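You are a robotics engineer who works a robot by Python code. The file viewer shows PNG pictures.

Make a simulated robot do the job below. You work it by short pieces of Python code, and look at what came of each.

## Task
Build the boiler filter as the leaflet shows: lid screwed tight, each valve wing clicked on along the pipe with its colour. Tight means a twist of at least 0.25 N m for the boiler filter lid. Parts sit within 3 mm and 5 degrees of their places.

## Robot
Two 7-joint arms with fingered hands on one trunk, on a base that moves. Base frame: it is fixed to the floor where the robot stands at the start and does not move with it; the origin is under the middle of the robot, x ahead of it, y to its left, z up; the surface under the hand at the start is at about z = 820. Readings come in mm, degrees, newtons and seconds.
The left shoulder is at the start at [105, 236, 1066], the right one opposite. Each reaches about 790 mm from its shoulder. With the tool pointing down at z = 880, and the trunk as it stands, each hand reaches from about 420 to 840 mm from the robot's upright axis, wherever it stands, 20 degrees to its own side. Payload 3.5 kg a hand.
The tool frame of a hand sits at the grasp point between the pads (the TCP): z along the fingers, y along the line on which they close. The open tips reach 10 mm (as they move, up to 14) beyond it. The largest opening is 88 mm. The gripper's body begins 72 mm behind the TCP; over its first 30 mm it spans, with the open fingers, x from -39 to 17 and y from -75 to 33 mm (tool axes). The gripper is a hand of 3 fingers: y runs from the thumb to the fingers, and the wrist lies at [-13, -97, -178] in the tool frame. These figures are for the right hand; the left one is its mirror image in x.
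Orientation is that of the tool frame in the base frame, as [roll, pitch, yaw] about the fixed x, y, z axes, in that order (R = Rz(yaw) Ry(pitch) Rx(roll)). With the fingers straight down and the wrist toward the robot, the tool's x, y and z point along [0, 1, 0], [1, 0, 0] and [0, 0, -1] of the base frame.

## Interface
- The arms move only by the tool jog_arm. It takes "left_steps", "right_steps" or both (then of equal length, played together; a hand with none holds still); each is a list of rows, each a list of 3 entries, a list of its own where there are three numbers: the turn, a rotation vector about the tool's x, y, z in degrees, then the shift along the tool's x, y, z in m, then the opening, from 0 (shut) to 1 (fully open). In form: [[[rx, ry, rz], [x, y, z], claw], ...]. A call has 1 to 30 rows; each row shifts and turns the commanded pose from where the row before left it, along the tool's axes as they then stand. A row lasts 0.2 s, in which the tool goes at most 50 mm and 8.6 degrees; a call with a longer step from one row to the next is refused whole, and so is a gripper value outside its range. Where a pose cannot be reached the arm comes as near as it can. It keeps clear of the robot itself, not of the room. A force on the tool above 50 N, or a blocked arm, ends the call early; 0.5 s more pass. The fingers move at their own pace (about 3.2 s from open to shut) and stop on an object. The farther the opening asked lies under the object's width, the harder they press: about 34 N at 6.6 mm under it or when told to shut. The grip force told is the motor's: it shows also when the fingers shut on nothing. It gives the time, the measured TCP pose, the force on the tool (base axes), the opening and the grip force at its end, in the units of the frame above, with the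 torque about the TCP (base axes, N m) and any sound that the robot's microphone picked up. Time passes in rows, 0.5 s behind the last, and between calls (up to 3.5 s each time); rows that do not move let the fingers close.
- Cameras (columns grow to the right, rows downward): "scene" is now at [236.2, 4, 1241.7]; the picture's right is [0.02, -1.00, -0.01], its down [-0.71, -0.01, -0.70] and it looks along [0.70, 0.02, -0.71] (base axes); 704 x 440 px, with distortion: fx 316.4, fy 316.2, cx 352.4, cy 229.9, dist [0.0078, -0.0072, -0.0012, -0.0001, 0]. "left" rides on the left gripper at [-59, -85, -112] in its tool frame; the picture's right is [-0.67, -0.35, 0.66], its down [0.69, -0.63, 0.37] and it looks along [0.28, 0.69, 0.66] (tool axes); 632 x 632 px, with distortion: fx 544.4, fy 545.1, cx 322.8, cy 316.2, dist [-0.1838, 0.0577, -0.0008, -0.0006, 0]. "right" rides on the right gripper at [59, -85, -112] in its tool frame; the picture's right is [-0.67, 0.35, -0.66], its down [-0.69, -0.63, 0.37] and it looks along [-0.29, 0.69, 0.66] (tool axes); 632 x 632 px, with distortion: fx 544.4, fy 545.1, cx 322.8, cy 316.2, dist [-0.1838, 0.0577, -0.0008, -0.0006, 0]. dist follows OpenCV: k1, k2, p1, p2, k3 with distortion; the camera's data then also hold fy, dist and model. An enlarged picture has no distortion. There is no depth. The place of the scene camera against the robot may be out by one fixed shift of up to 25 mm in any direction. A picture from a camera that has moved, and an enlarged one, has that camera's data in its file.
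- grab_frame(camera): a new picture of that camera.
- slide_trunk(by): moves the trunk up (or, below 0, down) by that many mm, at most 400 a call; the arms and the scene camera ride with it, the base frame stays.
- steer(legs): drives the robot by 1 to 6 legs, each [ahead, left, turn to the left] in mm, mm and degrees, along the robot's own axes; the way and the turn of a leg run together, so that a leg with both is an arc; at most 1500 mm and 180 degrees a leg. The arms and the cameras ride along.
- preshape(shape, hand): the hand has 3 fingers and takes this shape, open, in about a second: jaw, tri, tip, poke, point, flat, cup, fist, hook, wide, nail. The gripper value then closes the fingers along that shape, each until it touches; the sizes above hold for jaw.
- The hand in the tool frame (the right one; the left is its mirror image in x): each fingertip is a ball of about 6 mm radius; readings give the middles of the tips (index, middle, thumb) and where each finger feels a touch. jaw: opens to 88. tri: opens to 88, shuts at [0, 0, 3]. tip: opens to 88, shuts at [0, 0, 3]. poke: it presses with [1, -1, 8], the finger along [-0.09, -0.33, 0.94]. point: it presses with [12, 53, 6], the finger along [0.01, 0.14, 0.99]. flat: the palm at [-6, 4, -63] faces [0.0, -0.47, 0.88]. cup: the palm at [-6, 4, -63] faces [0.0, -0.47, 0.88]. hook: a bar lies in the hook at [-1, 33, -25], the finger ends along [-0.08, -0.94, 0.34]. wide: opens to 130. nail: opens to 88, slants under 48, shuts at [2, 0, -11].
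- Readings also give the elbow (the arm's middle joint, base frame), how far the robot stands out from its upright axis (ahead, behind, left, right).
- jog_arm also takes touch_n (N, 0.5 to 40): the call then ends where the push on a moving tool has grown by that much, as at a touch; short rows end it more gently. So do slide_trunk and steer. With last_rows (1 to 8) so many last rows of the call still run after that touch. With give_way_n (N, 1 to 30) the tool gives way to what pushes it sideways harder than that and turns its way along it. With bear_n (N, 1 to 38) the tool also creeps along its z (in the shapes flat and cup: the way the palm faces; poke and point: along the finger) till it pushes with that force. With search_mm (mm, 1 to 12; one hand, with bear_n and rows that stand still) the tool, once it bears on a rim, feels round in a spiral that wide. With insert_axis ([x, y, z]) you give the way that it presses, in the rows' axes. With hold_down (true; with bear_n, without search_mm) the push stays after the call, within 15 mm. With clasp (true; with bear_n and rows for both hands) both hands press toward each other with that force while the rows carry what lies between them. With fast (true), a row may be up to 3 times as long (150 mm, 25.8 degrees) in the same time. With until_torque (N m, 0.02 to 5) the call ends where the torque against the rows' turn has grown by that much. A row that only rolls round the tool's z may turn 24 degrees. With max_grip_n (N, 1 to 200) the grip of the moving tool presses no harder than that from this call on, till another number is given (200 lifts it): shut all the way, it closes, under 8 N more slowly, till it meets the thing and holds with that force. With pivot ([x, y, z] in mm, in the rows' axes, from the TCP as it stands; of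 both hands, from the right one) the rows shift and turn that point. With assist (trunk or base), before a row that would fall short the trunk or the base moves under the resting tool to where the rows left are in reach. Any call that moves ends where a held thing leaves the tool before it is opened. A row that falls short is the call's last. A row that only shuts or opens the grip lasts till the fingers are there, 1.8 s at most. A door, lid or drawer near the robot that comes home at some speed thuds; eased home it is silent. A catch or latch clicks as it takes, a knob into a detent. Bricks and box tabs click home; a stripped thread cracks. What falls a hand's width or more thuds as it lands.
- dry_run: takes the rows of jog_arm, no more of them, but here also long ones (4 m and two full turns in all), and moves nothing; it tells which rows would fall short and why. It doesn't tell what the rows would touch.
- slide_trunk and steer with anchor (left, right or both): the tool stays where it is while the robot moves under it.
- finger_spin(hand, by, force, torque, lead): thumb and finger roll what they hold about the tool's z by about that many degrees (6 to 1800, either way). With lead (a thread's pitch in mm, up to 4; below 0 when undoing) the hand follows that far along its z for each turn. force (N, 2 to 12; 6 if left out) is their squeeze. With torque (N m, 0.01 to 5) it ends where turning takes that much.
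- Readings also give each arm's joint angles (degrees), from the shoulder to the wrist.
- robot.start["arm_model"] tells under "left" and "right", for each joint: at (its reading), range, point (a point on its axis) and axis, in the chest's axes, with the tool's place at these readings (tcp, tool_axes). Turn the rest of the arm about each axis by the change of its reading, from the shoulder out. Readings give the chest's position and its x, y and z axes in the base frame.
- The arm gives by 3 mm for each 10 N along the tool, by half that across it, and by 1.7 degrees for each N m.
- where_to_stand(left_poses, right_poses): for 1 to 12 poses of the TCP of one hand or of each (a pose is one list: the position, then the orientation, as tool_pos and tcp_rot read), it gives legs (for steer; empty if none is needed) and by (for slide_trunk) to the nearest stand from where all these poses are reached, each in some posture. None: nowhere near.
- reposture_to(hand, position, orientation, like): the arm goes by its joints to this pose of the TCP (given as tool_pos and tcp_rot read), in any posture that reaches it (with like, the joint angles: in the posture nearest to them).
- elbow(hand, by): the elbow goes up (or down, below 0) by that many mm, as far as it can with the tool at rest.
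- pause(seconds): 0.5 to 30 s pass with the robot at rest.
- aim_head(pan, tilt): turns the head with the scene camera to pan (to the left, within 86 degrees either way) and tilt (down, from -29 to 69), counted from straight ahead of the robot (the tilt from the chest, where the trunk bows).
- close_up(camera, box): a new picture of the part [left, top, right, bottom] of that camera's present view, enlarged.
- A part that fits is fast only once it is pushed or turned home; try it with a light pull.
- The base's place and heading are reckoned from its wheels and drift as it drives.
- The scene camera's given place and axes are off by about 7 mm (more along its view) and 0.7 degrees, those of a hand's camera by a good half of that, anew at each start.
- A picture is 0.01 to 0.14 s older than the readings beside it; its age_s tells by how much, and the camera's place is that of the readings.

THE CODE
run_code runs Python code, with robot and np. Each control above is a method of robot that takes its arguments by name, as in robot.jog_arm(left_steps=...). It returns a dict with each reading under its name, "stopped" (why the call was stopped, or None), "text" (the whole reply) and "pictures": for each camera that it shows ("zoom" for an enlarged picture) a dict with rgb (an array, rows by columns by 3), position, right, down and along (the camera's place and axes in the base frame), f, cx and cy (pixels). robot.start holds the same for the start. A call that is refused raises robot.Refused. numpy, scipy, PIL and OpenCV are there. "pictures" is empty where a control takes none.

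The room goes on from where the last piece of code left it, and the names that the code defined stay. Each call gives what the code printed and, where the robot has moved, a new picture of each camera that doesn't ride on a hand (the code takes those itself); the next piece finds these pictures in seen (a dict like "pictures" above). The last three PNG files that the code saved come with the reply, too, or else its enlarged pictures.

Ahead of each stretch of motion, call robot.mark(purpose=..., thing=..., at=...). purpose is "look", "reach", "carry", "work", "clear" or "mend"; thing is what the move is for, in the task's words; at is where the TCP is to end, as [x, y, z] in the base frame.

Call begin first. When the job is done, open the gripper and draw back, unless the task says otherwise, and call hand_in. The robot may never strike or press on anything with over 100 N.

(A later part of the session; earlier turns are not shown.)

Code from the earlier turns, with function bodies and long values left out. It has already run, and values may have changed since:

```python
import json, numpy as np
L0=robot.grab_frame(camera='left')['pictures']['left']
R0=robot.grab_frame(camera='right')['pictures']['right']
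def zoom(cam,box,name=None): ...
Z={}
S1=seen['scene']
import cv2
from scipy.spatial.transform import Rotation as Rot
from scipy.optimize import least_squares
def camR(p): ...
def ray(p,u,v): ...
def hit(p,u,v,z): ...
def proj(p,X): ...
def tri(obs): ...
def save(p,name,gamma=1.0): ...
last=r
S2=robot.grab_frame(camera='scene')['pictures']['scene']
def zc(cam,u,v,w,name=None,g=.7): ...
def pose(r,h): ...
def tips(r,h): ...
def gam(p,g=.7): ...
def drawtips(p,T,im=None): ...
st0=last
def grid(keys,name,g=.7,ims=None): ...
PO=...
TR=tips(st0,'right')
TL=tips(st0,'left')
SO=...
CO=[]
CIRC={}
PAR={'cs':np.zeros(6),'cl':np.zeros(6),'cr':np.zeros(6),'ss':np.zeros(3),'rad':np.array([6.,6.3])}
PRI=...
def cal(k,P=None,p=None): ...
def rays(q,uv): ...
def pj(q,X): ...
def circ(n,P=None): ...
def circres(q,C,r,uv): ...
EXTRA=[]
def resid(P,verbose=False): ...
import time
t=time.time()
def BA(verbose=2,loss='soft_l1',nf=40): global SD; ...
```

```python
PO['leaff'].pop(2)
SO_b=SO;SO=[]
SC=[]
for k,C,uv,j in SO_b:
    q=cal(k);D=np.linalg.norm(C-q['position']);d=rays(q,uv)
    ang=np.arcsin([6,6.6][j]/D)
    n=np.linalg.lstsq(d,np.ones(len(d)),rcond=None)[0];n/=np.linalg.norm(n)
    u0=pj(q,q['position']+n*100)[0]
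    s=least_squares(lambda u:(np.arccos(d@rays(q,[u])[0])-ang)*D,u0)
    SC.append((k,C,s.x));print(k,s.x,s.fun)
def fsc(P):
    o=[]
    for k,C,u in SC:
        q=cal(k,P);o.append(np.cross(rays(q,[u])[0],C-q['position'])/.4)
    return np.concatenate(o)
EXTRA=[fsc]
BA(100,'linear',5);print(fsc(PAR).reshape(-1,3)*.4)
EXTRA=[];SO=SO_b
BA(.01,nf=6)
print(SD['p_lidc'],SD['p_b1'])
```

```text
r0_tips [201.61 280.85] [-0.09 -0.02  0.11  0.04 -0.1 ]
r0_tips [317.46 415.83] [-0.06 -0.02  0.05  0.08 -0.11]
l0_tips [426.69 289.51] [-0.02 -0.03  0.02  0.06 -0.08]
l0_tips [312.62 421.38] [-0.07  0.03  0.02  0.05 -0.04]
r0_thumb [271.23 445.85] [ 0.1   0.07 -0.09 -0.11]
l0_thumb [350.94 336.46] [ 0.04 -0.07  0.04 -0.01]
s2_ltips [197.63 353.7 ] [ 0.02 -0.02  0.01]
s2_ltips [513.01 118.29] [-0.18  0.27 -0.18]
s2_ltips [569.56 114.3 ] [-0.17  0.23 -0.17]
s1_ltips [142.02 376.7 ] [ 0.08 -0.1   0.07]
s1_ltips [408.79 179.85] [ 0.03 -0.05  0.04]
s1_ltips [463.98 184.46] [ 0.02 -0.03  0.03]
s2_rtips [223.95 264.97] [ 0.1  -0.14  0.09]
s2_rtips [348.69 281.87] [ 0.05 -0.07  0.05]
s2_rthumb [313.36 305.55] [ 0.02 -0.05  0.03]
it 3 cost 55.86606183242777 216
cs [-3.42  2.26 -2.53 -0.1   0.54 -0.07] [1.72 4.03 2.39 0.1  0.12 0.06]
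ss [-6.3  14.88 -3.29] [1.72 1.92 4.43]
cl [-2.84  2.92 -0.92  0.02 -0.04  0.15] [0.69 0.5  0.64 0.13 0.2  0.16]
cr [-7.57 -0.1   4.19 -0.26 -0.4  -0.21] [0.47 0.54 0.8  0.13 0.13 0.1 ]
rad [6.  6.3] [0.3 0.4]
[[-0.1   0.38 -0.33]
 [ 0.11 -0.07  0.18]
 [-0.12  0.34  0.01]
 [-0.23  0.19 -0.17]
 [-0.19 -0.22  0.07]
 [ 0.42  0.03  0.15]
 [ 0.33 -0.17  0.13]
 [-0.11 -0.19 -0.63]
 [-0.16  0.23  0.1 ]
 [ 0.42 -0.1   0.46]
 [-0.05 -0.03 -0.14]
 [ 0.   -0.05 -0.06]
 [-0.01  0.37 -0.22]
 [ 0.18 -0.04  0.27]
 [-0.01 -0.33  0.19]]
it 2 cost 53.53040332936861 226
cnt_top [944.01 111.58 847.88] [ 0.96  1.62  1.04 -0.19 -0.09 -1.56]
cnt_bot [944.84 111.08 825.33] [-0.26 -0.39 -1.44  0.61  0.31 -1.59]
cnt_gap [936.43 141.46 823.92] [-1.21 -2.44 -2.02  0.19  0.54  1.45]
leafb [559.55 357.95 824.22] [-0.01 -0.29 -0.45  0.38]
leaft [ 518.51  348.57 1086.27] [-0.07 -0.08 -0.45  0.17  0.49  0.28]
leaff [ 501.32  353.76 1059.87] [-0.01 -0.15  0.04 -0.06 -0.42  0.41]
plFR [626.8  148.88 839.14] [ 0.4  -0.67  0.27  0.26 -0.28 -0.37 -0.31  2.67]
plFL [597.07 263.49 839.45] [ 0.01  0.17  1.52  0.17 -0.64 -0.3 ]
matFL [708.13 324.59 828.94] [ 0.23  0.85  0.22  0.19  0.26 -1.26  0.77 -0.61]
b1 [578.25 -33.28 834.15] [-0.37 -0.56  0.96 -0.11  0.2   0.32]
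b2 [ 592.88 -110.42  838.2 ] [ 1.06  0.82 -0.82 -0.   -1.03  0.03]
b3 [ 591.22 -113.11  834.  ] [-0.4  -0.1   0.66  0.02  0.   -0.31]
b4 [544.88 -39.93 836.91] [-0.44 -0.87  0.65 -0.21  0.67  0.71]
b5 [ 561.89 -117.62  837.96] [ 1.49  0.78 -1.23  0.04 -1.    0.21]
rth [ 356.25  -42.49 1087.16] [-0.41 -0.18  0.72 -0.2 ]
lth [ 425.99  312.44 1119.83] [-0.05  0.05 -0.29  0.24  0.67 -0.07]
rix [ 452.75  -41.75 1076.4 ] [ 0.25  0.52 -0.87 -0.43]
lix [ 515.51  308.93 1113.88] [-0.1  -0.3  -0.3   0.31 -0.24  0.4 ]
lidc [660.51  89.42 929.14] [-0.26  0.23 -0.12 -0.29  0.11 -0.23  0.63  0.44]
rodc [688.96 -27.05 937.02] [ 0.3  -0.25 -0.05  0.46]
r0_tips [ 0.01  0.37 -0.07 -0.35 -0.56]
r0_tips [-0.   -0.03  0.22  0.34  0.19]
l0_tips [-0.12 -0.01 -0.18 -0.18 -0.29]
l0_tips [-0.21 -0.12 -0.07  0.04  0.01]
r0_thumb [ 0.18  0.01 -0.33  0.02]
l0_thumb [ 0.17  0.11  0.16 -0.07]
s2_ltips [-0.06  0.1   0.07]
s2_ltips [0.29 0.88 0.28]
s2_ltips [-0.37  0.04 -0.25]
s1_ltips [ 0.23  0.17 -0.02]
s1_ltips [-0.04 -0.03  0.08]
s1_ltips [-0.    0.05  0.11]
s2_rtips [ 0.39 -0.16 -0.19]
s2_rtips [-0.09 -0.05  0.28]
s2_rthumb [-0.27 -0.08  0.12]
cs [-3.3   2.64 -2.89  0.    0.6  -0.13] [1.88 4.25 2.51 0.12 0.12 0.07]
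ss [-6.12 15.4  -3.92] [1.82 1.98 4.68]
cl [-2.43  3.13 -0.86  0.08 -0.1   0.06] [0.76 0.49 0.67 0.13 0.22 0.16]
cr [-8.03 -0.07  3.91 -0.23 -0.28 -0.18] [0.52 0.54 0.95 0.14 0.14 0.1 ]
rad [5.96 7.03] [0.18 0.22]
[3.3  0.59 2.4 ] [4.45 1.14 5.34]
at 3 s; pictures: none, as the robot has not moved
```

```python
def H(k,u,v,z):
    q=cal(k);d=rays(q,[(u,v)])[0];return q['position']+d*(z-q['position'][2])/d[2]
def defc(n,c,z,r,c0=None,z0=None,r0=None):
    CIRC[n]=(c,z,r)
    for a,b in((c,c0),(z,z0),(r,r0)):
        if a not in PAR: PAR[a]=np.atleast_1d(np.array(b,float))
defc('lid_top','lid_c','lid_zt','lid_rk',[660.5,89.4],929,22)
defc('lid_fl','lid_c2','lid_zf','lid_rf',[660.5,89.4],910,36)
defc('lid_fb','lid_c2','lid_zb','lid_rf',None,895)
defc('lh_top','lh_c','lh_z','lh_r',[660.5,89.4],865,20)
defc('lh_bot','lh_c','mat','lh_r',None,829)
defc('rod_top','rod_c','rod_zt','rod_rt',[689,-27],937,11)
defc('rod_kb','rod_c','rod_zb','rod_rk',None,917,14)
defc('rh_top','rh_c','rh_z','rh_r',[689,-27],860,16)
defc('rh_bot','rh_c','mat','rh_r')
defc('st_top','st_c','st_zt','st_r',H('s2_rod',476,77,930)[:2],930,27)
defc('st_bot','st_c','mat','st_rb',None,None,26)
defc('bd_in','bd_c','bd_zt','bd_ri',H('s2_body',340,166,960)[:2],960,27)
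defc('bd_fl','bd_c','bd_zf','bd_rf',None,948,36)
defc('ring_o','ring_c','ring_z','ring_ro',H('s2_ring',352,217,831)[:2],831,37)
defc('ring_i','ring_c','ring_z','ring_ri',None,None,32)
CO=[('r0_lid','lid_top',[(345,94),(298,140),(330,220),(400,282),(470,302),(513,255),(480,178),(410,116)]),
('s2_lid','lid_top',[(356,40),(268,88),(358,140),(446,90)]),
('s0_lid','lid_top',[(328,40),(248,87),(330,133),(411,86)]),
('s1_lid','lid_top',[(330,38),(257,72),(400,151),(485,115)]),
('l0_lid','lid_top',[(446,250),(520,305),(625,280),(480,170),(600,76)]),
('r0_lid','lid_fl',[(260,99),(183,175),(240,310),(330,395),(440,424),(524,345)]),
('s2_lid','lid_fl',[(216,148),(260,208),(355,232),(450,211),(493,152)]),
('s0_lid','lid_fl',[(208,145),(335,216),(460,135),(250,201)]),
('l0_lid','lid_fl',[(391,350),(450,445),(520,457),(620,442),(420,272)]),
('r0_lid','lid_fb',[(160,290),(230,392),(320,454),(400,470)]),
('s2_lid','lid_fb',[(260,253),(355,280),(440,260)]),
('s2_lid','lh_top',[(272,283),(343,325),(415,283)]),
('r0_lid','lh_top',[(170,370),(220,455),(300,486)]),
('s2_lid','lh_bot',[(272,382),(337,415),(400,388)]),
('r0_lid','lh_bot',[(103,465),(150,547),(225,577)]),
('r0_rod','rod_top',[(347,76),(329,97),(385,160),(402,139),(345,136),(385,98)]),
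('s2_rod','rod_top',[(255,47),(216,67),(262,93),(304,72)]),
('r0_rod','rod_kb',[(274,135),(297,186),(338,208)]),
('s2_rod','rod_kb',[(196,122),(250,153),(290,140)]),
('r0_rod','rh_top',[(115,262),(140,318),(188,342),(215,312),(145,232)]),
('s2_rod','rh_top',[(142,293),(203,331),(256,297)]),
('r0_rod','rh_bot',[(51,322),(80,375),(122,394)]),
('s2_rod','rh_bot',[(126,368),(185,406),(228,390)]),
('r0_rod','st_top',[(485,185),(445,230),(480,325),(555,379),(600,325),(565,238)]),
('s2_rod','st_top',[(455,21),(367,62),(420,118),(500,135),(585,92),(535,39)]),
('r0_rod','st_bot',[(212,415),(250,497),(315,531)]),
('s2_rod','st_bot',[(295,352),(340,385),(405,398),(455,385)]),
('s2_body','bd_in',[(350,78),(210,178),(325,254),(471,152),(250,110),(420,225)]),
('s0_body','bd_in',[(335,85),(221,165),(300,217),(418,135)]),
('s1_body','bd_in',[(320,80),(221,140),(375,237),(469,175)]),
('s2_body','bd_fl',[(181,215),(230,296),(335,321),(450,282),(513,185)]),
('s0_body','bd_fl',[(204,195),(300,265),(400,235),(455,160)]),
('s1_body','bd_fl',[(183,168),(260,262),(380,294),(500,210)]),
('r0_ring','ring_o',[(325,62),(107,315),(310,547),(524,285)]),
('r0_ring','ring_i',[(325,93),(143,315),(310,512),(493,285)]),
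('s2_ring','ring_o',[(290,40),(151,155),(420,395),(553,272)]),
('s2_ring','ring_i',[(295,66),(177,160),(415,364),(521,265)]),
('s0_ring','ring_o',[(318,78),(198,180),(385,357),(509,245)]),
('s0_ring','ring_i',[(320,98),(218,182),(383,333),(487,240)]),
]
EXTRA=[lambda P:(P['ring_z']-P['mat']-2.5)/.3,lambda P:(P['lid_c']-P['lid_c2'])/.5,lambda P:(P['p_matFL'][2]-P['mat']+.5)/.5,lambda P:(P['p_plFR'][2]-P['p_plFL'][2])/.2,
 lambda P:np.diff([P['p_b%d'%i][2] for i in range(1,6)])/.1]
BA(3,nf=5)
def rep():
    for n in CIRC: C,r=circ(n);print(n,C,round(r,2),'sd',SD[CIRC[n][0]],SD[CIRC[n][1]])
rep()
for n in ['plFR','plFL','b1','leafb']: print(n,PAR['p_'+n])
```

```text
it 3 cost 280.05162429501866 399
s2_ltips [0.3  0.89 0.31]
r0_lid lid_fl 6 1.64 2.86
r0_lid lid_fb 4 0.63 1.69
s2_lid lid_fb 3 -1.57 1.12
s2_body bd_in 6 -0.68 1.4
s2_body bd_fl 5 -0.59 1.43
r0_ring ring_o 4 0.27 1.48
r0_ring ring_i 4 0.78 1.7
cs [-3.34  3.63 -2.77  0.07  0.61 -0.13] [1.07 4.17 2.44 0.09 0.09 0.05]
ss [-5.77 15.56 -3.47] [1.68 1.25 4.56]
cl [-2.22  3.22 -1.03  0.12 -0.18  0.04] [0.55 0.41 0.63 0.1  0.15 0.08]
cr [-8.08 -0.19  3.46 -0.22 -0.24 -0.17] [0.44 0.46 0.65 0.11 0.1  0.07]
rad [5.92 7.11] [0.18 0.21]
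lid_top [661.95  89.54 928.44] 22.64 sd [1.37 0.35] [1.01]
lid_fl [661.77  89.47 910.22] 36.34 sd [1.39 0.36] [1.06]
lid_fb [661.77  89.47 894.41] 36.34 sd [1.39 0.36] [1.13]
lh_top [662.61  89.59 863.73] 19.9 sd [1.81 0.41] [1.52]
lh_bot [662.61  89.59 829.15] 19.9 sd [1.81 0.41] [1.64]
rod_top [689.18 -27.34 937.28] 11.04 sd [3.84 0.7 ] [2.49]
rod_kb [689.18 -27.34 919.3 ] 12.57 sd [3.84 0.7 ] [2.73]
rh_top [689.71 -27.56 858.49] 15.83 sd [1.95 0.63] [1.54]
rh_bot [689.71 -27.56 829.15] 15.83 sd [1.95 0.63] [1.64]
st_top [715.68 -86.29 924.17] 27.49 sd [2.14 0.85] [1.33]
st_bot [715.68 -86.29 829.15] 27.06 sd [2.14 0.85] [1.64]
bd_in [516.11 182.74 944.83] 27.97 sd [1.18 0.48] [1.15]
bd_fl [516.11 182.74 934.11] 36.39 sd [1.18 0.48] [1.18]
ring_o [ 452.01 -126.32  831.66] 36.5 sd [0.97 0.83] [1.64]
ring_i [ 452.01 -126.32  831.66] 31.07 sd [0.97 0.83] [1.64]
plFR [626.75 148.89 839.64]
plFL [597.39 263.54 839.63]
b1 [576.78 -32.96 836.35]
leafb [560.06 358.1  824.02]
at 3 s; pictures: none, as the robot has not moved
```

```python
def T(obs):
    A=np.zeros((3,3));b=np.zeros(3);L=[]
    for k,u,v in obs:
        q=cal(k);d=rays(q,[(u,v)])[0];M=np.eye(3)-np.outer(d,d);A+=M;b+=M@q['position'];L.append((q['position'],d))
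    X=np.linalg.solve(A,b);return X,np.array([np.linalg.norm(np.cross(X-o,d)) for o,d in L])
print('red stem',T([('s0_valve',296,136),('s1_valve',347,99),('s2_valve',329,98)]))
zs=T([('s0_valve',296,136),('s1_valve',347,99),('s2_valve',329,98)])[0][2]
print('blue stem',H('l0_valve',481,260,zs))
X,e=T([('s0_blue',279,154),('l0_blue',268,317),('s2_blue',332,166)]);print('blue wing',X,e)
a=H('l0_blue',302,179,X[2]);b=H('l0_blue',234,455,X[2]);print(a,b,np.degrees(np.arctan2(*(a-b)[1::-1])),np.linalg.norm(a-b))
X,e=T([('s0_red',384,209),('r0_red',385,395),('s2_red',415,228)]);print('red wing',X,e)
a=H('r0_red',312,268,X[2]);b=H('r0_red',456,524,X[2]);print(a,b,np.degrees(np.arctan2(*(a-b)[1::-1])),np.linalg.norm(a-b))
def Rd(yaw): return Rot.from_euler('xyz',[180,0,yaw],degrees=True).as_matrix()
for nm,ps in dict(strainer=[[716,-86,920,180,0,104],[716,-86,1000,180,0,104]],body=[[516,183,1060,180,0,135],[516,183,945,180,0,135]],ring=[[452,-126,838,180,0,110]],lid=[[662,89,920,180,0,130],[662,89,1000,180,0,130]],
   screw=[[516,183,965,180,0,y] for y in (100,130,160,190,220)],blue=[[700,283,855,180,0,134]],bluep=[[584,200,905,180,0,194]],redp=[[448,165,905,180,0,194]],red=[[530,-85,855,180,0,65]]).items():
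    r=robot.where_to_stand(right_poses=ps);print(nm,r['text'])
```

```text
red stem (array([447.52, 166.04, 898.55]), array([0.07, 0.07, 0.05]))
blue stem [583.04 198.94 898.55]
blue wing [688.45 284.44 856.98] [0.37 0.27 0.49]
[702.77 267.36 856.98] [673.8  301.29 856.98] -49.51523384983431 44.614603326961316
red wing [540.28 -86.27 856.61] [0.41 0.34 0.38]
[548.37 -65.   856.61] [ 531.63 -106.79  856.61] 68.17607359615769 45.0230409110027
strainer legs: [[0.0, 0.0, 15.0]]
by: 0.0
body legs: [[0.0, 75.0, 0.0]]
by: 0.0
ring legs: []
by: 0.0
lid legs: [[75.0, 0.0, 0.0], [0.0, 0.0, 15.0]]
by: 0.0
screw legs: [[75.0, 0.0, 0.0], [0.0, 0.0, 15.0]]
by: 0.0
blue legs: [[0.0, 75.0, 0.0], [0.0, 0.0, 30.0]]
by: -100.0
bluep legs: [[75.0, 0.0, 0.0], [0.0, 0.0, 15.0]]
by: -100.0
redp legs: []
by: -100.0
red legs: []
by: 0.0
at 3 s; pictures: scene
```

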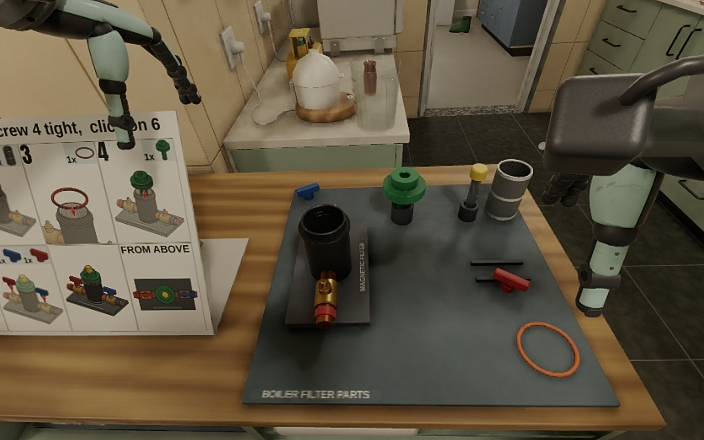

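```python
AM=robot.start['arm_model']
def rv2m(a,t):
    K=np.array([[0,-a[2],a[1]],[a[2],0,-a[0]],[-a[1],a[0],0]]);return np.eye(3)+np.sin(t)*K+(1-np.cos(t))*K@K
for h in AM:
    m=AM[h];m['A']=np.array(m['axis']);m['A']/=np.linalg.norm(m['A'],axis=1)[:,None];m['P']=np.array(m['point']);m['q0']=np.array(m['at']);m['lo'],m['hi']=np.array(m['range']).T
def chest(r): return np.array(r['chest position']),np.array(r['chest axes']).T
def fk(h,q,ch):
    m=AM[h];R=ch[1].copy();t=ch[0].copy();Ps=[];As=[]
    for i in range(7):
        Ps.append(R@m['P'][i]+t);As.append(R@m['A'][i])
        Ri=rv2m(m['A'][i],np.radians(q[i]-m['q0'][i]));t=t+R@(m['P'][i]-Ri@m['P'][i]);R=R@Ri
    return R@np.array(m['tcp'])+t,R@np.array(m['tool_axes']).T,np.array(Ps),np.array(As)
def ik(h,p,Rt,q,ch,n=60,marg=3):
    m=AM[h];q=np.array(q,float)
    for it in range(n):
        x,R,Ps,As=fk(h,q,ch);e=np.r_[p-x,Rot.from_matrix(Rt@R.T).as_rotvec()*300]
        if np.linalg.norm(e)<.2: break
        J=np.r_[np.cross(As,x-Ps).T,As.T*300]
        act=np.ones(7,bool)
        for _ in range(3):
            Ja=J*act;dq=np.degrees(Ja.T@np.linalg.solve(Ja@Ja.T+100*np.eye(6),e))
            bad=((q<=m['lo']+marg+1e-6)&(dq<0))|((q>=m['hi']-marg-1e-6)&(dq>0))
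            if not bad.any(): break
            act&=~bad
        dq*=min(1,10/max(1e-9,np.abs(dq).max()));q=np.clip(q+dq,m['lo']+marg,m['hi']-marg)
    return q,np.linalg.norm(e),Ps
ch0=chest(last)
for h in ('left','right'):
    x,R,Ps,As=fk(h,last[h+'_joint angles'],ch0);print(x);print(np.c_[Ps,As]);print((Ps[4:]-x)@R,As[4:]@R)
r=robot.dry_run(right_steps=[[[0,0,-14],[-.035,.30,.08],1]]);print(r)
print('table near edge',H('s2_cNL',0,395,824),H('s2_cNR',0,402,824),H('s2_cNR',700,410,824))
q=cal('s2_',p=S2);
for u,v in[(213,333),(5,333)]: print(hit(q,u,v,826))
q=cal('s1_',p=S1);print(hit(q,207,285,826),hit(q,160,318,824))
```

```text
[ 466.84  321.25 1105.17]
[[  82.54  173.99 1055.83   -0.07   -0.96   -0.29]
 [ 105.11  236.69 1065.62    0.43   -0.29    0.85]
 [ 124.94  322.78 1084.59   -0.22   -0.95   -0.21]
 [ 192.7   514.85 1146.2     0.63    0.03   -0.78]
 [ 259.86  471.   1198.85   -0.56    0.7    -0.43]
 [ 369.56  334.13 1282.73   -0.98   -0.15   -0.12]
 [ 402.7   334.13 1238.91   -0.6     0.      0.8 ]]
[[ 149.73 -206.64  -94.4 ]
 [  12.68  -96.82 -177.81]
 [  12.73  -63.79 -133.91]] [[ 0.7  -0.56  0.43]
 [-0.15 -0.98  0.11]
 [-0.   -0.6  -0.8 ]]
[ 397.48  -51.95 1072.63]
[[  82.56 -172.01 1055.86    0.07   -0.96    0.29]
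 [ 104.25 -229.38 1083.7     0.51   -0.21   -0.83]
 [ 165.86 -273.55 1132.88    0.68   -0.49    0.54]
 [ 320.23 -351.32 1256.87   -0.63   -0.03    0.77]
 [ 328.82 -256.31 1267.15   -0.15    0.99   -0.09]
 [ 300.45  -64.72 1250.37   -0.32    0.38   -0.87]
 [ 333.56  -64.67 1206.53    0.6     0.     -0.8 ]]
[[-204.32  -68.72 -194.55]
 [ -12.7   -96.88 -177.84]
 [ -12.68  -63.81 -133.96]] [[ 0.99 -0.14  0.09]
 [ 0.38 -0.32  0.87]
 [-0.    0.6   0.8 ]]
{'stopped': None, 'text': 'every row is in reach\nright fingertips at the last pose, as now bent (base frame): [[747.0, -71.0, 990.0], [751.0, -85.0, 989.0], [652.0, -100.0, 991.0]]', 'every row is in reach': '', 'right fingertips at the last pose, as now bent (base frame)': [[747.0, -71.0, 990.0], [751.0, -85.0, 989.0], [652.0, -100.0, 991.0]], 'pictures': {}}
table near edge [276.09 254.3  824.  ] [ 364.59 -123.45  824.  ] [ 391.01 -238.31  824.  ]
[375.73 318.18 826.  ]
[304.36 629.25 826.  ]
[279.48 722.72 826.  ] [176.05 718.69 824.  ]
at 3 s; pictures: scene
```

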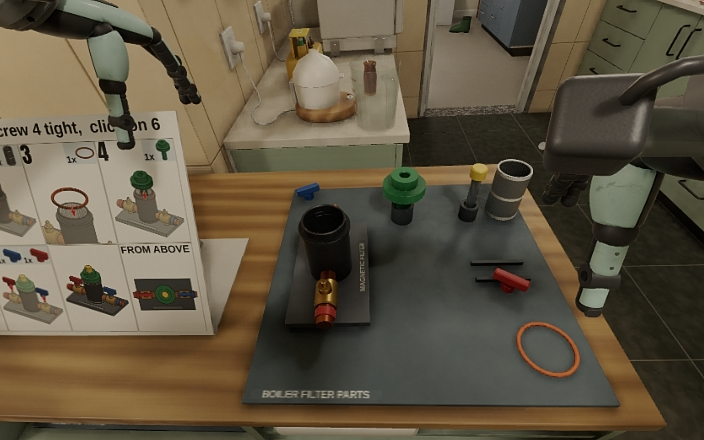

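```python
def Rz(a): return rv2m([0,0,1],np.radians(a))
def chs(a,b,th,dz=0): return Rz(th)@ch0[0]+[a,b,dz],Rz(th)@ch0[1]
q0=np.array(last['right_joint angles'])
PS=dict(st=[716,-86,920,100],st2=[716,-86,1000,100],bd=[516,183,1060,135],bd2=[516,183,945,135],ring=[452,-126,838,100],lid=[662,89,920,125],lid2=[662,89,1040,125],rod=[689,-27,1000,105],red=[540,-86,852,68],redp=[448,166,905,194],blue=[688,284,852,130.5],blue2=[688,284,930,130.5],bluep=[583,199,905,194])
for st in [(0,0,0),(0,0,20),(0,0,28),(20,20,28),(0,50,28)]:
    ch=chs(*st);print(st)
    for n,p in PS.items():
        q,e,Ps=ik('right',np.array(p[:3]),Rd(p[3]),q0,ch,100)
        print('  ',n,q.round(),round(e,1),round(np.linalg.norm(Ps[5]-Ps[1])),Ps[3].round())
```

```text
(0, 0, 0)
   st [ 105.   41.  -82.   64. -123.   68. -156.] 0.0 529 [ 401. -297. 1108.]
   st2 [ 113.   41.  -80.   60. -119.   76. -164.] 0.1 538 [ 395. -288. 1148.]
   bd [ 126.   21.  -72.   72. -115.   80. -165.] 0.0 510 [ 381. -168. 1190.]
   bd2 [ 115.   19.  -78.   80. -124.   70. -152.] 0.0 487 [ 399. -176. 1130.]
   ring [  99.   67.  -92.  137. -160.   83. -109.] 0.1 269 [ 336. -426. 1110.]
   lid [ 113.   23.  -87.   56. -106.   59. -169.] 0.1 546 [ 404. -195. 1118.]
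   lid2 [ 132.   27. -102.   57.  -84.   57. -169.] 25.6 543 [ 382. -200. 1199.]
   rod [ 114.   37.  -80.   64. -121.   76. -161.] 0.0 529 [ 398. -268. 1151.]
   red [ 109.   47.  -95.  111. -151.  100.  -96.] 0.0 382 [ 390. -326. 1127.]
   redp [ 140.   30. -118.  100.  -86.    7. -169.] 144.1 419 [ 370. -223. 1228.]
   blue [ 114.  -10. -105.   20.  -84.   41. -169.] 83.2 588 [ 346.  -48. 1057.]
   blue2 [ 118.   -6.  -91.   24.  -98.   50. -169.] 83.5 586 [ 349.  -52. 1101.]
   bluep [ 127.   23. -112.   86. -100.   11. -169.] 160.4 472 [ 375. -164. 1202.]
(0, 0, 20)
   st [ 101.   78.  -86.   92. -126.   67. -142.] 0.0 448 [ 436. -331. 1134.]
   st2 [ 109.   79.  -85.   89. -122.   77. -153.] 0.0 459 [ 430. -328. 1163.]
   bd [ 122.   51.  -76.   98. -120.   85. -151.] 0.0 429 [ 456. -179. 1201.]
   bd2 [ 111.   49.  -81.  106. -132.   76. -138.] 0.0 401 [ 474. -180. 1146.]
   ring [  26.   80.  -16.  141. -161.   99. -140.] 46.8 251 [ 338. -436.  999.]
   lid [ 103.   59.  -82.   89. -124.   66. -152.] 0.0 459 [ 473. -239. 1121.]
   lid2 [ 115.   60.  -79.   83. -116.   79. -165.] 0.0 479 [ 462. -230. 1174.]
   rod [ 110.   74.  -83.   93. -124.   79. -149.] 0.0 447 [ 441. -304. 1165.]
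   red [ 105.   77.  -99.  131. -156.  105.  -89.] 0.0 295 [ 437. -327. 1140.]
   redp [ 137.   52. -123.  116.  -92.   14. -169.] 71.4 360 [ 412. -158. 1273.]
   blue [ 109.   14. -103.   31.  -90.   48. -169.] 11.0 582 [ 432.  -14. 1075.]
   blue2 [ 118.   18. -107.   36.  -85.   53. -169.] 16.0 576 [ 437.  -27. 1120.]
   bluep [ 137.   46. -132.   98.  -89.    3. -169.] 144.0 427 [ 447. -176. 1220.]
(0, 0, 28)
   st [ 100.   92.  -90.  100. -126.   65. -140.] 0.0 422 [ 439. -331. 1146.]
   st2 [ 109.   93.  -87.   97. -122.   77. -152.] 0.0 434 [ 432. -330. 1166.]
   bd [ 121.   63.  -77.  107. -121.   87. -148.] 0.1 396 [ 477. -179. 1202.]
   bd2 [ 109.   62.  -82.  115. -133.   78. -134.] 0.0 366 [ 495. -178. 1151.]
   ring [  -1.   75.   11.  141. -161.   99. -147.] 63.4 251 [ 328. -428.  978.]
   lid [ 101.   73.  -84.   99. -125.   65. -148.] 0.1 426 [ 487. -243. 1131.]
   lid2 [ 113.   74.  -80.   92. -117.   79. -162.] 0.0 448 [ 476. -238. 1177.]
   rod [ 110.   88.  -85.  101. -124.   79. -148.] 0.0 418 [ 447. -308. 1168.]
   red [ 100.   91.  -98.  138. -159.  106.  -89.] 0.0 263 [ 443. -327. 1140.]
   redp [ 144.   59. -135.  122.  -88.    9. -169.] 58.4 333 [ 457. -184. 1240.]
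   blue [ 100.   31.  -81.   49. -121.   59. -162.] 0.0 558 [ 482.  -37. 1063.]
   blue2 [ 106.   33.  -80.   49. -118.   67. -167.] 0.0 557 [ 481.  -39. 1104.]
   bluep [ 131.   58. -127.  106.  -99.   11. -169.] 115.1 404 [ 455. -138. 1244.]
(20, 20, 28)
   st [ 100.   98.  -91.  106. -126.   64. -139.] 0.0 400 [ 440. -331. 1150.]
   st2 [ 109.   99.  -88.  102. -122.   77. -151.] 0.0 413 [ 434. -331. 1167.]
   bd [ 121.   67.  -76.  113. -121.   89. -145.] 0.0 370 [ 494. -177. 1205.]
   bd2 [ 109.   65.  -82.  121. -135.   79. -131.] 0.0 338 [ 512. -175. 1155.]
   ring [  -8.   67.   20.  141. -161.  101. -157.] 78.9 251 [ 312. -414.  948.]
   lid [ 101.   78.  -84.  106. -126.   65. -145.] 0.1 400 [ 498. -247. 1136.]
   lid2 [ 114.   79.  -80.  100. -117.   80. -160.] 0.0 423 [ 487. -242. 1178.]
   rod [ 110.   94.  -86.  107. -124.   79. -147.] 0.0 395 [ 451. -311. 1169.]
   red [  82.   95.  -78.  141. -161.  111.  -95.] 11.4 251 [ 450. -331. 1119.]
   redp [ 137.   65. -126.  127.  -96.   18. -169.] 44.6 315 [ 457. -155. 1270.]
   blue [  99.   38.  -83.   63. -125.   60. -153.] 0.0 530 [ 514.  -51. 1072.]
   blue2 [ 106.   41.  -81.   64. -122.   68. -159.] 0.0 529 [ 513.  -54. 1112.]
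   bluep [ 141.   56. -141.  109.  -89.    2. -169.] 107.9 384 [ 482. -152. 1232.]
(0, 50, 28)
   st [ 100.   99.  -92.  100. -121.   60. -145.] 0.0 420 [ 415. -307. 1150.]
   st2 [ 109.  100.  -88.   97. -118.   73. -157.] 0.1 432 [ 409. -307. 1165.]
   bd [ 119.   73.  -75.  115. -119.   87. -149.] 0.0 366 [ 469. -179. 1199.]
   bd2 [ 107.   71.  -81.  123. -132.   76. -135.] 0.0 332 [ 486. -179. 1152.]
   ring [ -14.   59.   29.  141. -161.  102. -167.] 57.6 251 [ 253. -387.  926.]
   lid [ 100.   82.  -84.  104. -122.   62. -150.] 0.0 408 [ 469. -235. 1136.]
   lid2 [ 112.   82.  -80.   97. -114.   78. -165.] 0.2 431 [ 460. -230. 1175.]
   rod [ 109.   96.  -86.  103. -121.   76. -152.] 0.0 410 [ 423. -291. 1167.]
   red [  64.  101.  -61.  141. -160.  104.  -97.] 0.0 251 [ 400. -330. 1122.]
   redp [ 143.   67. -135.  130.  -96.   11. -169.] 47.6 303 [ 426. -129. 1283.]
   blue [  98.   43.  -83.   65. -123.   58. -156.] 0.0 527 [ 500.  -45. 1073.]
   blue2 [ 105.   45.  -81.   65. -120.   67. -162.] 0.0 526 [ 498.  -48. 1112.]
   bluep [ 136.   51. -144.   86. -160.  -45.  -74.] 0.0 470 [ 459.  -75. 1236.]
at 3 s; pictures: none, as the robot has not moved
```

```python
qB=np.array([105,41,-82,64,20,-68,-20.])
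def yawrange(h,p,y0,qs,ch,show=False):
    q,e,Ps=ik(h,np.array(p),Rd(y0),qs,ch,150)
    if e>1: return 'no',round(e)
    out=[]
    for s in(-10,10):
        qq=q.copy();y=y0
        while abs(y-y0)<250:
            q2,e,Ps=ik(h,np.array(p),Rd(y+s),qq,ch,40)
            if e>1: break
            y+=s;qq=q2
        out.append((y,qq.round()) if show else y)
    return out
PS=dict(st=[716,-86,1000,100],bd=[516,183,1060,125],screw=[516,183,965,125],ring=[452,-126,838,60],lid=[662,89,1000,115],rod=[689,-27,1000,105],red=[540,-86,852,68],redp=[448,166,905,125],blue=[688,284,852,130.5],bluep=[583,199,905,125])
for st in [(0,0,0),(0,0,14),(0,0,28)]:
    ch=chs(*st);print(st)
    for n,p in PS.items():
        print('  ',n,yawrange('right',p[:3],p[3],q0,ch),yawrange('right',p[:3],p[3],qB,ch,n in('screw','bluep')))
print(ik('right',np.array([716,-86,1000]),Rd(100),qB,ch0))
```

```text
(0, 0, 0)
   st [40, 100] [40, 150]
   bd [55, 135] [55, 205]
   screw [45, 145] [(65, array([ 100.,  -19.,  -28.,   54.,   73., -160.,  149.])), (215, array([ 113.,   -8.,  -16.,   17.,  113., -120.,  -36.]))]
   ring [-190, 150] [50, 250]
   lid [65, 115] [65, 155]
   rod [45, 105] [45, 165]
   red [-182, 138] [38, 238]
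   redp [15, 155] [95, 255]
   blue ('no', 83) ('no', 90)
   bluep [75, 135] [(75, array([ 107.,  -18.,  -38.,   28.,   52., -109.,  108.])), (175, array([102.,  -6., -26.,  27.,  91., -87., -17.]))]
(0, 0, 14)
   st [10, 110] [10, 180]
   bd [25, 145] [45, 235]
   screw [5, 155] [(35, array([ 141.,    6., -120.,   57.,  158., -115.,  169.])), (255, array([ 109.,    4.,  -31.,   20.,  158., -161.,  -33.]))]
   ring ('no', 12) ('no', 1)
   lid [25, 125] [35, 195]
   rod [5, 115] [5, 195]
   red [-182, 148] [28, 238]
   redp [-125, 165] [45, 265]
   blue ('no', 32) ('no', 30)
   bluep [35, 145] [(35, array([ 111.,  -14.,  -16.,   11.,   48., -136.,  155.])), (215, array([ 100.,    6.,  -19.,   21.,  111., -117.,  -41.]))]
(0, 0, 28)
   st [-30, 110] [0, 200]
   bd [-5, 155] [45, 225]
   screw [-125, 155] [(35, array([ 149.,   22., -135.,   81.,  160., -100.,  169.])), (245, array([  84.,   29.,  -23.,   69.,  161., -156.,   -2.]))]
   ring ('no', 61) ('no', 53)
   lid [-5, 135] [25, 225]
   rod [-25, 125] [15, 205]
   red [-182, 138] [-2, 288]
   redp [-125, 175] ('no', 9)
   blue [80.5, 130.5] [80.5, 160.5]
   bluep [-5, 155] [(35, array([  84.,  -20.,   26.,   63.,    3., -161.,  145.])), (255, array([  96.,   19.,  -22.,   24.,  146., -161.,  -38.]))]
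(array([  93.27,   26.31,  -28.02,   58.65,   73.08, -105.26,   57.21]), np.float64(0.002802533661767323), array([[  82.56, -172.01, 1055.86],
       [ 106.72, -233.16, 1070.45],
       [ 195.31, -245.38, 1057.5 ],
       [ 407.62, -253.4 , 1046.72],
       [ 490.92, -218.68, 1079.3 ],
       [ 622.8 , -115.28, 1177.84],
       [ 655.37, -109.56, 1133.96]]))
at 3 s; pictures: none, as the robot has not moved
```

```python
from scipy.interpolate import CubicSpline,BSpline
from scipy.spatial.transform import Slerp
OPEN={'left':1.0,'right':1.0}
def mkrows(p0,R0_,pts,Rs,ops):
    rows=[];p=p0;R=R0_
    for x,Rn,o in zip(pts,Rs,ops):
        rows.append([np.degrees(Rot.from_matrix(R.T@Rn).as_rotvec()).tolist(),(R.T@(x-p)/1000).tolist(),float(np.clip(o,0,1))]);p=x;R=Rn
    return rows
def plan(h,ctrl,R1=None,op=None,v=40,w=7,rs=(0,1),os_=(0,.7),start=None,nmin=2):
    p0,R0_=pose(last,h) if start is None else start
    C=np.vstack([p0]+[np.array(c,float) for c in ctrl]);k=min(2,len(C)-1)
    kn=np.r_[[0]*k,np.linspace(0,1,len(C)-k+1),[1]*k];P=BSpline(kn,C,k)(np.linspace(0,1,600))
    s=np.r_[0,np.cumsum(np.linalg.norm(np.diff(P,axis=0),axis=1))]+np.arange(600)*1e-9;L=s[-1]
    R1=R0_ if R1 is None else R1;rv=Rot.from_matrix(R0_.T@R1).as_rotvec();op=OPEN[h] if op is None else op
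    for n in range(nmin,31):
        sp=np.minimum(1,np.minimum(np.arange(1,n+1),np.arange(n,0,-1))/3.);f=np.cumsum(sp)/sp.sum()
        fr=np.clip((f-rs[0])/(rs[1]-rs[0]),0,1)
        if np.diff(np.r_[0,f]).max()*L<=v and np.diff(np.r_[0,fr]).max()*np.degrees(np.linalg.norm(rv))<=w: break
    pts=np.array([np.interp(f*L,s,P[:,i]) for i in range(3)]).T
    Rs=[R0_@Rot.from_rotvec(rv*a).as_matrix() for a in fr]
    ops=OPEN[h]+(op-OPEN[h])*np.clip((f-os_[0])/(os_[1]-os_[0]),0,1)
    return mkrows(p0,R0_,pts,Rs,ops),pts,Rs
def brief(r,h):
    print('t',r.get('t'),'stopped:',r['stopped'])
    for k in r:
        if k.startswith(h): print('  ',k,r[k])
        elif not k.startswith(('left','right')) and k not in('t','stopped','text','pictures','trunk travel left (down, up)','robot x, y, heading','stands out','chest axes','head pan, tilt'): print('  *',k,r[k])
LOG=[]
def jog(h,rows,quiet=False,**kw):
    global last
    r=robot.jog_arm(**{h+'_steps':rows},**kw);last=r;OPEN[h]=rows[-1][2];LOG.append({k:v for k,v in r.items() if k!='pictures'})
    if not quiet: brief(r,h)
    return r
def go(h,ctrl,R1=None,op=None,kw={},**pk):
    rows,pts,Rs=plan(h,ctrl,R1,op,**pk)
    d=robot.dry_run(**{h+'_steps':rows})
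    if 'every row is in reach' not in d['text']: print('NOT RUN',d['text']);return None
    r=jog(h,rows,**kw);print('   rows',len(rows),'err',pose(r,h)[0]-pts[-1]);return r
stc=PAR['st_c'].copy()
tgt=[stc[0],stc[1]+1,962]
robot.mark(purpose='reach',thing='strainer',at=[float(x) for x in tgt])
r=go('right',[[660,-80,1060],tgt],Rd(85))
R1p=robot.grab_frame(camera='right')['pictures']['right'];save(R1p,'a.png')
```

```text
t 6.2 stopped: None
   right_tool_pos [712.6, -86.7, 964.4]
   right_tcp_rot [179.9, 0.1, 85.3]
   right_force [0.2, -1.2, -0.3]
   right_wrist_torque [-0.03, 0.02, 0.02]
   right_opening 87.8
   right_grip_force 0.1
   right_shape jaw
   right_fingertips [[4.8, 48.9, 2.4], [-9.2, 49.6, 3.0], [0.0, -50.3, 1.4]]
   right_joint angles [113.0, 40.2, -85.8, 65.0, -128.2, 79.4, -142.9]
   right_elbow [398.2, -284.2, 1145.8]
   right joints allow a turn about the tool's z of [50.0, -20.0]
  * chest position [48.7, 0.5, 1062.7]
   rows 11 err [-3.08 -1.41  2.4 ]
at 6 s; pictures: scene, a.png
```

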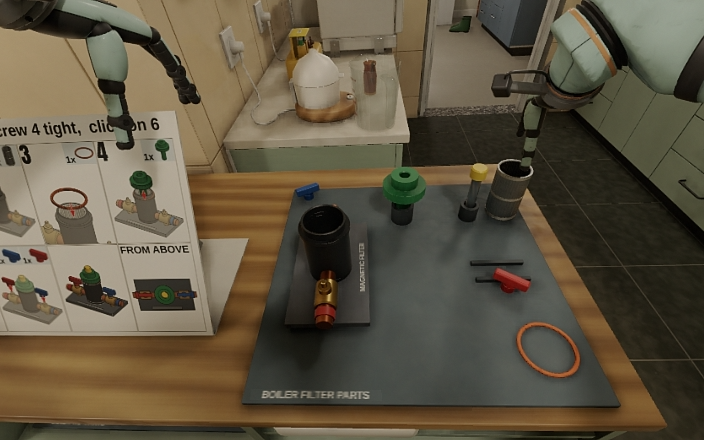

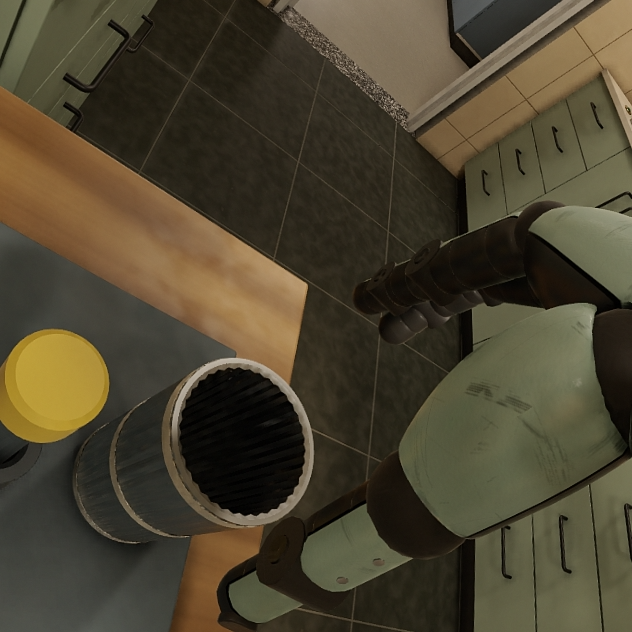

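```python
def draw(k,names,g=.7,pts=[]):
    q=cal(k);im=gam(Z[k],g);t=np.radians(np.arange(0,360,6))
    for n in names:
        C,r=circ(n) if isinstance(n,str) else n
        for u in pj(q,C+r*np.c_[np.cos(t),np.sin(t),0*t]):
            if np.abs(u).max()<5000: cv2.circle(im,(int(u[0]*16),int(u[1]*16)),14,(255,0,255),-1,cv2.LINE_AA,4)
    for X in pts:
        u=pj(q,X)[0];cv2.drawMarker(im,(int(round(u[0])),int(round(u[1]))),(0,255,255),cv2.MARKER_CROSS,12,1)
    return im
CAMS={'s':'scene','l':'left','r':'right'}
def zat(k,X,size):
    cam=CAMS[k[0]];p=robot.grab_frame(camera=cam)['pictures'][cam];q=cal(k,p=p);X=np.array(X,float)
    u=proj(q,X)[0];w=min(max(size*q['f']/((X-q['position'])@q['along']),60),430 if cam=='scene' else 630)
    Z[k]=zc(cam,u[0],u[1],w);return Z[k]
Z['r3_st']=zc('right',195,450,270)
Z['r3_rod']=zc('right',60,400,170)
zat('s3_st',[716,-86,920],150)
print(R1p['position'],Z['r3_st']['position'],pose(last,'right')[0]+pose(last,'right')[1]@[59,-85,-112])
grid(None,'a.png',ims=[draw('r3_st',['st_top','st_bot']),draw('r3_rod',['rod_top','rod_kb','rh_top'])])
save(drawtips(cal('s3_st'),tips(last,'right'),draw('s3_st',['st_top','st_bot','rod_top'])),'b.png')
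```

```text
[ 633.5  -21.3 1075.1] [ 633.5  -21.3 1075.1] [ 632.54  -20.72 1076.15]
at 6 s; pictures: a.png, b.png
```

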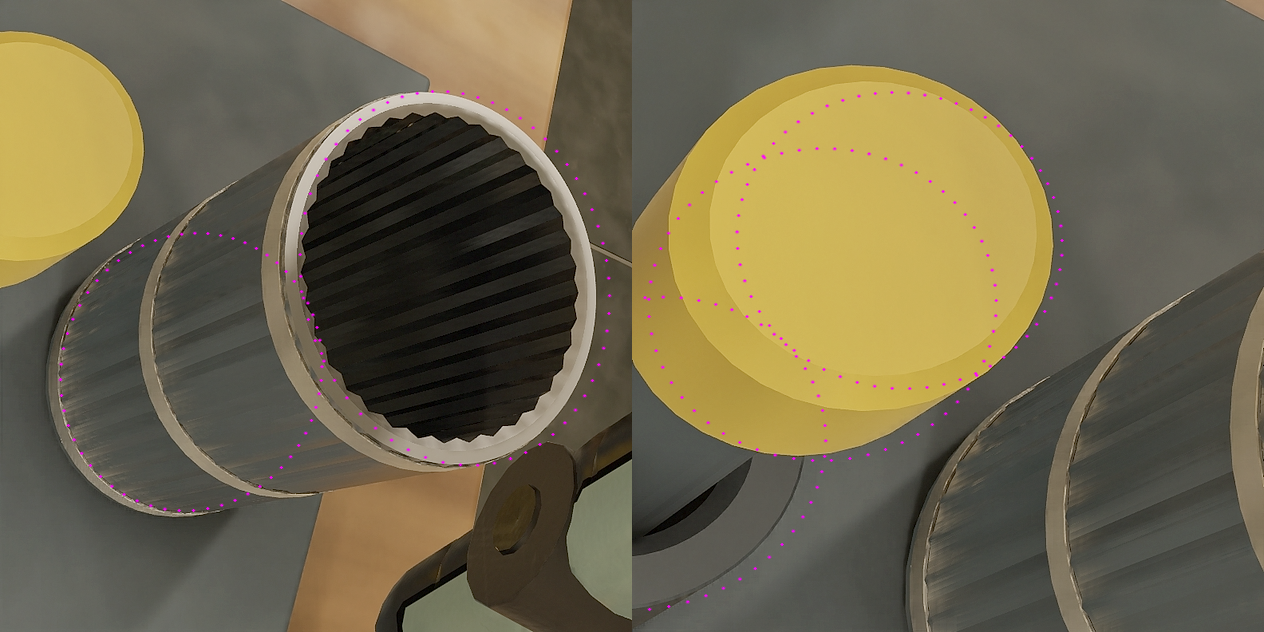

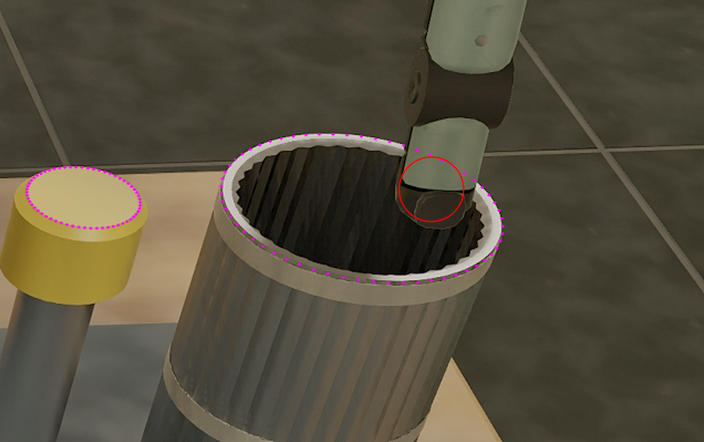

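```python
CO+=[('r3_st','st_top',[(420,92),(279,240),(340,402),(460,467),(596,300),(540,152),(570,408)]),
('r3_st','st_bot',[(47,385),(100,492),(175,518)]),
('r3_rod','rod_top',[(232,81),(78,220),(250,376),(404,240),(130,330),(350,125)]),
('r3_rod','rod_kb',[(170,456),(40,398),(270,432)]),
('r3_rod','rh_top',[(170,465),(120,552),(40,594)]),
('s3_st','st_top',[(330,134),(220,185),(390,283),(503,228)]),
('s3_st','rod_top',[(78,166),(27,192),(90,228),(141,203)])]
PO['matFR']=[('r3_st',429,79)]
PO.pop('matFR')
# hand-fixed tie point: thumb joint screw seen from the scene camera
MOUNT={}
for h,k in(('right','r0_tips'),('left','l0_tips')):
    p,R=pose(st0,h);MOUNT[h]=(R.T@(Z[k]['position']-p),R.T@camR(Z[k]));print(MOUNT[h][0])
    p,R=pose(robot.start,h);pp={'right':R0,'left':L0}[h];print(R.T@(pp['position']-p),np.degrees(Rot.from_matrix(MOUNT[h][1].T@R.T@camR(pp)).as_rotvec()))
    MOUNT[h]=((MOUNT[h][0]+R.T@(pp['position']-p))/2,Rot.from_matrix([MOUNT[h][1],R.T@camR(pp)]).mean().as_matrix())
def tcp_of(p,h):
    R=camR(p)@MOUNT[h][1].T;return p['position']-R@MOUNT[h][0],R
def now(h):
    return tcp_of(robot.grab_frame(camera=h)['pictures'][h],h)
P3=tcp_of(Z['r3_st'],'right');P0=tcp_of(Z['r0_thumb'],'right');print(P3[0])
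EXTRA.append(lambda P:(pj(cal('s3_st',P),P3[0]+P3[1]@P0[1].T@(P['p_rth']-P0[0]))[0]-[416,87])/2)
BA(3,nf=4);rep()
```

```text
[  58.1  -83.8 -112.6]
[  58.3  -83.9 -112.5] [ 0.02  0.07 -0.01]
[ -59.1   -85.1  -111.45]
[ -59.2   -85.01 -111.5 ] [-0.04  0.    0.05]
[712.57 -86.61 962.99]
it 2 cost 516.747833807103 443
s2_ltips [0.38 0.93 0.24]
r0_lid lid_fl 6 1.71 2.88
r0_lid lid_fb 4 0.63 1.66
s2_lid lid_fb 3 -1.52 1.15
r0_ring ring_i 4 0.73 1.95
r3_st st_top 7 -0.52 3.96
r3_st st_bot 3 1.15 1.74
r3_rod rod_kb 3 -1.62 4.47
r3_rod rh_top 3 -0.94 1.94
cs [-3.42  3.42 -2.37 -0.03  0.33 -0.12] [1.04 4.11 2.41 0.06 0.06 0.05]
ss [-5.13 13.85 -3.32] [1.67 1.08 4.5 ]
cl [-2.16  2.65 -1.1  -0.1  -0.21  0.08] [0.49 0.38 0.62 0.08 0.11 0.07]
cr [-7.18  0.45  4.41 -0.05 -0.51 -0.18] [0.33 0.32 0.49 0.08 0.07 0.06]
rad [6.02 6.96] [0.18 0.2 ]
lid_top [661.69  90.5  927.86] 22.6 sd [0.88 0.25] [0.72]
lid_fl [661.45  90.45 909.71] 36.3 sd [0.88 0.25] [0.75]
lid_fb [661.45  90.45 893.87] 36.3 sd [0.88 0.25] [0.8]
lh_top [661.87  90.75 863.52] 19.9 sd [0.75 0.28] [0.72]
lh_bot [661.87  90.75 828.96] 19.9 sd [0.75 0.28] [0.72]
rod_top [689.68 -26.28 935.94] 10.99 sd [0.6  0.27] [0.56]
rod_kb [689.68 -26.28 918.86] 13.19 sd [0.6  0.27] [0.6]
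rh_top [689.27 -26.12 857.94] 15.85 sd [0.68 0.31] [0.69]
rh_bot [689.27 -26.12 828.96] 15.85 sd [0.68 0.31] [0.72]
st_top [714.53 -84.62 923.73] 27.33 sd [0.69 0.36] [0.6]
st_bot [714.53 -84.62 828.96] 27.07 sd [0.69 0.36] [0.72]
bd_in [515.9  183.14 944.65] 27.96 sd [1.06 0.45] [1.06]
bd_fl [515.9  183.14 933.96] 36.38 sd [1.06 0.45] [1.09]
ring_o [ 452.16 -125.4   831.47] 36.39 sd [0.47 0.4 ] [0.79]
ring_i [ 452.16 -125.4   831.47] 30.97 sd [0.47 0.4 ] [0.79]
at 6 s; pictures: none, as the robot has not moved
```

```python
def newview(v,st=.7,sr=.1):
    PAR.setdefault('v_'+v,np.zeros(6));PRI['v_'+v]=(np.zeros(6),np.array([st]*3+[sr]*3))
newview('r3');newview('r0',.5,.08);newview('s3',.4,.08)
BA(4,nf=3)
for k,n,uv in CO:
    if k.startswith('r3'): print(k,n,circres(cal(k),*circ(n),uv))
print(PAR['v_r3'],PAR['v_r0'],circ('st_top'),PAR['mat'],EXTRA[-1](PAR)*2)
grid(None,'a.png',ims=[draw('r3_st',['st_top','st_bot']),draw('r3_rod',['rod_top','rod_kb','rh_top']),draw('r0_rod',['st_top','st_bot','rod_top','rod_kb','rh_top','rh_bot']),draw('r0_lid',['lid_top','lid_fl','lid_fb','lh_top','lh_bot'])])
print(fk('right',last['right_joint angles'],chest(last))[0])
```

```text
it 1 cost 507.9340719390204 443
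r0_lid lid_fl 6 1.7 2.88
r0_ring ring_i 4 0.74 1.92
r3_st st_top 7 -0.4 3.93
r3_rod rod_kb 3 -1.59 4.42
r3_rod rh_top 3 -1.07 1.93
cs [-3.4   3.47 -2.39 -0.01  0.37 -0.12] [1.05 4.13 2.42 0.07 0.07 0.05]
ss [-5.19 14.05 -3.31] [1.67 1.12 4.52]
cl [-2.16  2.71 -1.08 -0.07 -0.21  0.07] [0.51 0.39 0.62 0.09 0.12 0.08]
cr [-7.16  0.5   4.25 -0.02 -0.48 -0.16] [0.51 0.51 0.69 0.11 0.1  0.09]
rad [6.01 6.98] [0.18 0.2 ]
r3_st st_top [-0.12  2.86 -8.2  -0.51  0.06 -2.21  5.34]
r3_st st_bot [-0.32  0.33  3.  ]
r3_rod rod_top [ 1.2   0.77  0.46 -0.89 -1.83 -2.25]
r3_rod rod_kb [ 0.36 -7.71  2.58]
r3_rod rh_top [-0.03  0.6  -3.78]
[-0.2  -0.48  0.24  0.08 -0.08  0.07] [ 0.08  0.26 -0.19 -0.05  0.06 -0.03] (array([714.66, -84.81, 923.78]), np.float64(27.367132653382704)) [828.93] [-1.97  2.34]
[709.28 -88.58 965.25]
at 6 s; pictures: a.png
```

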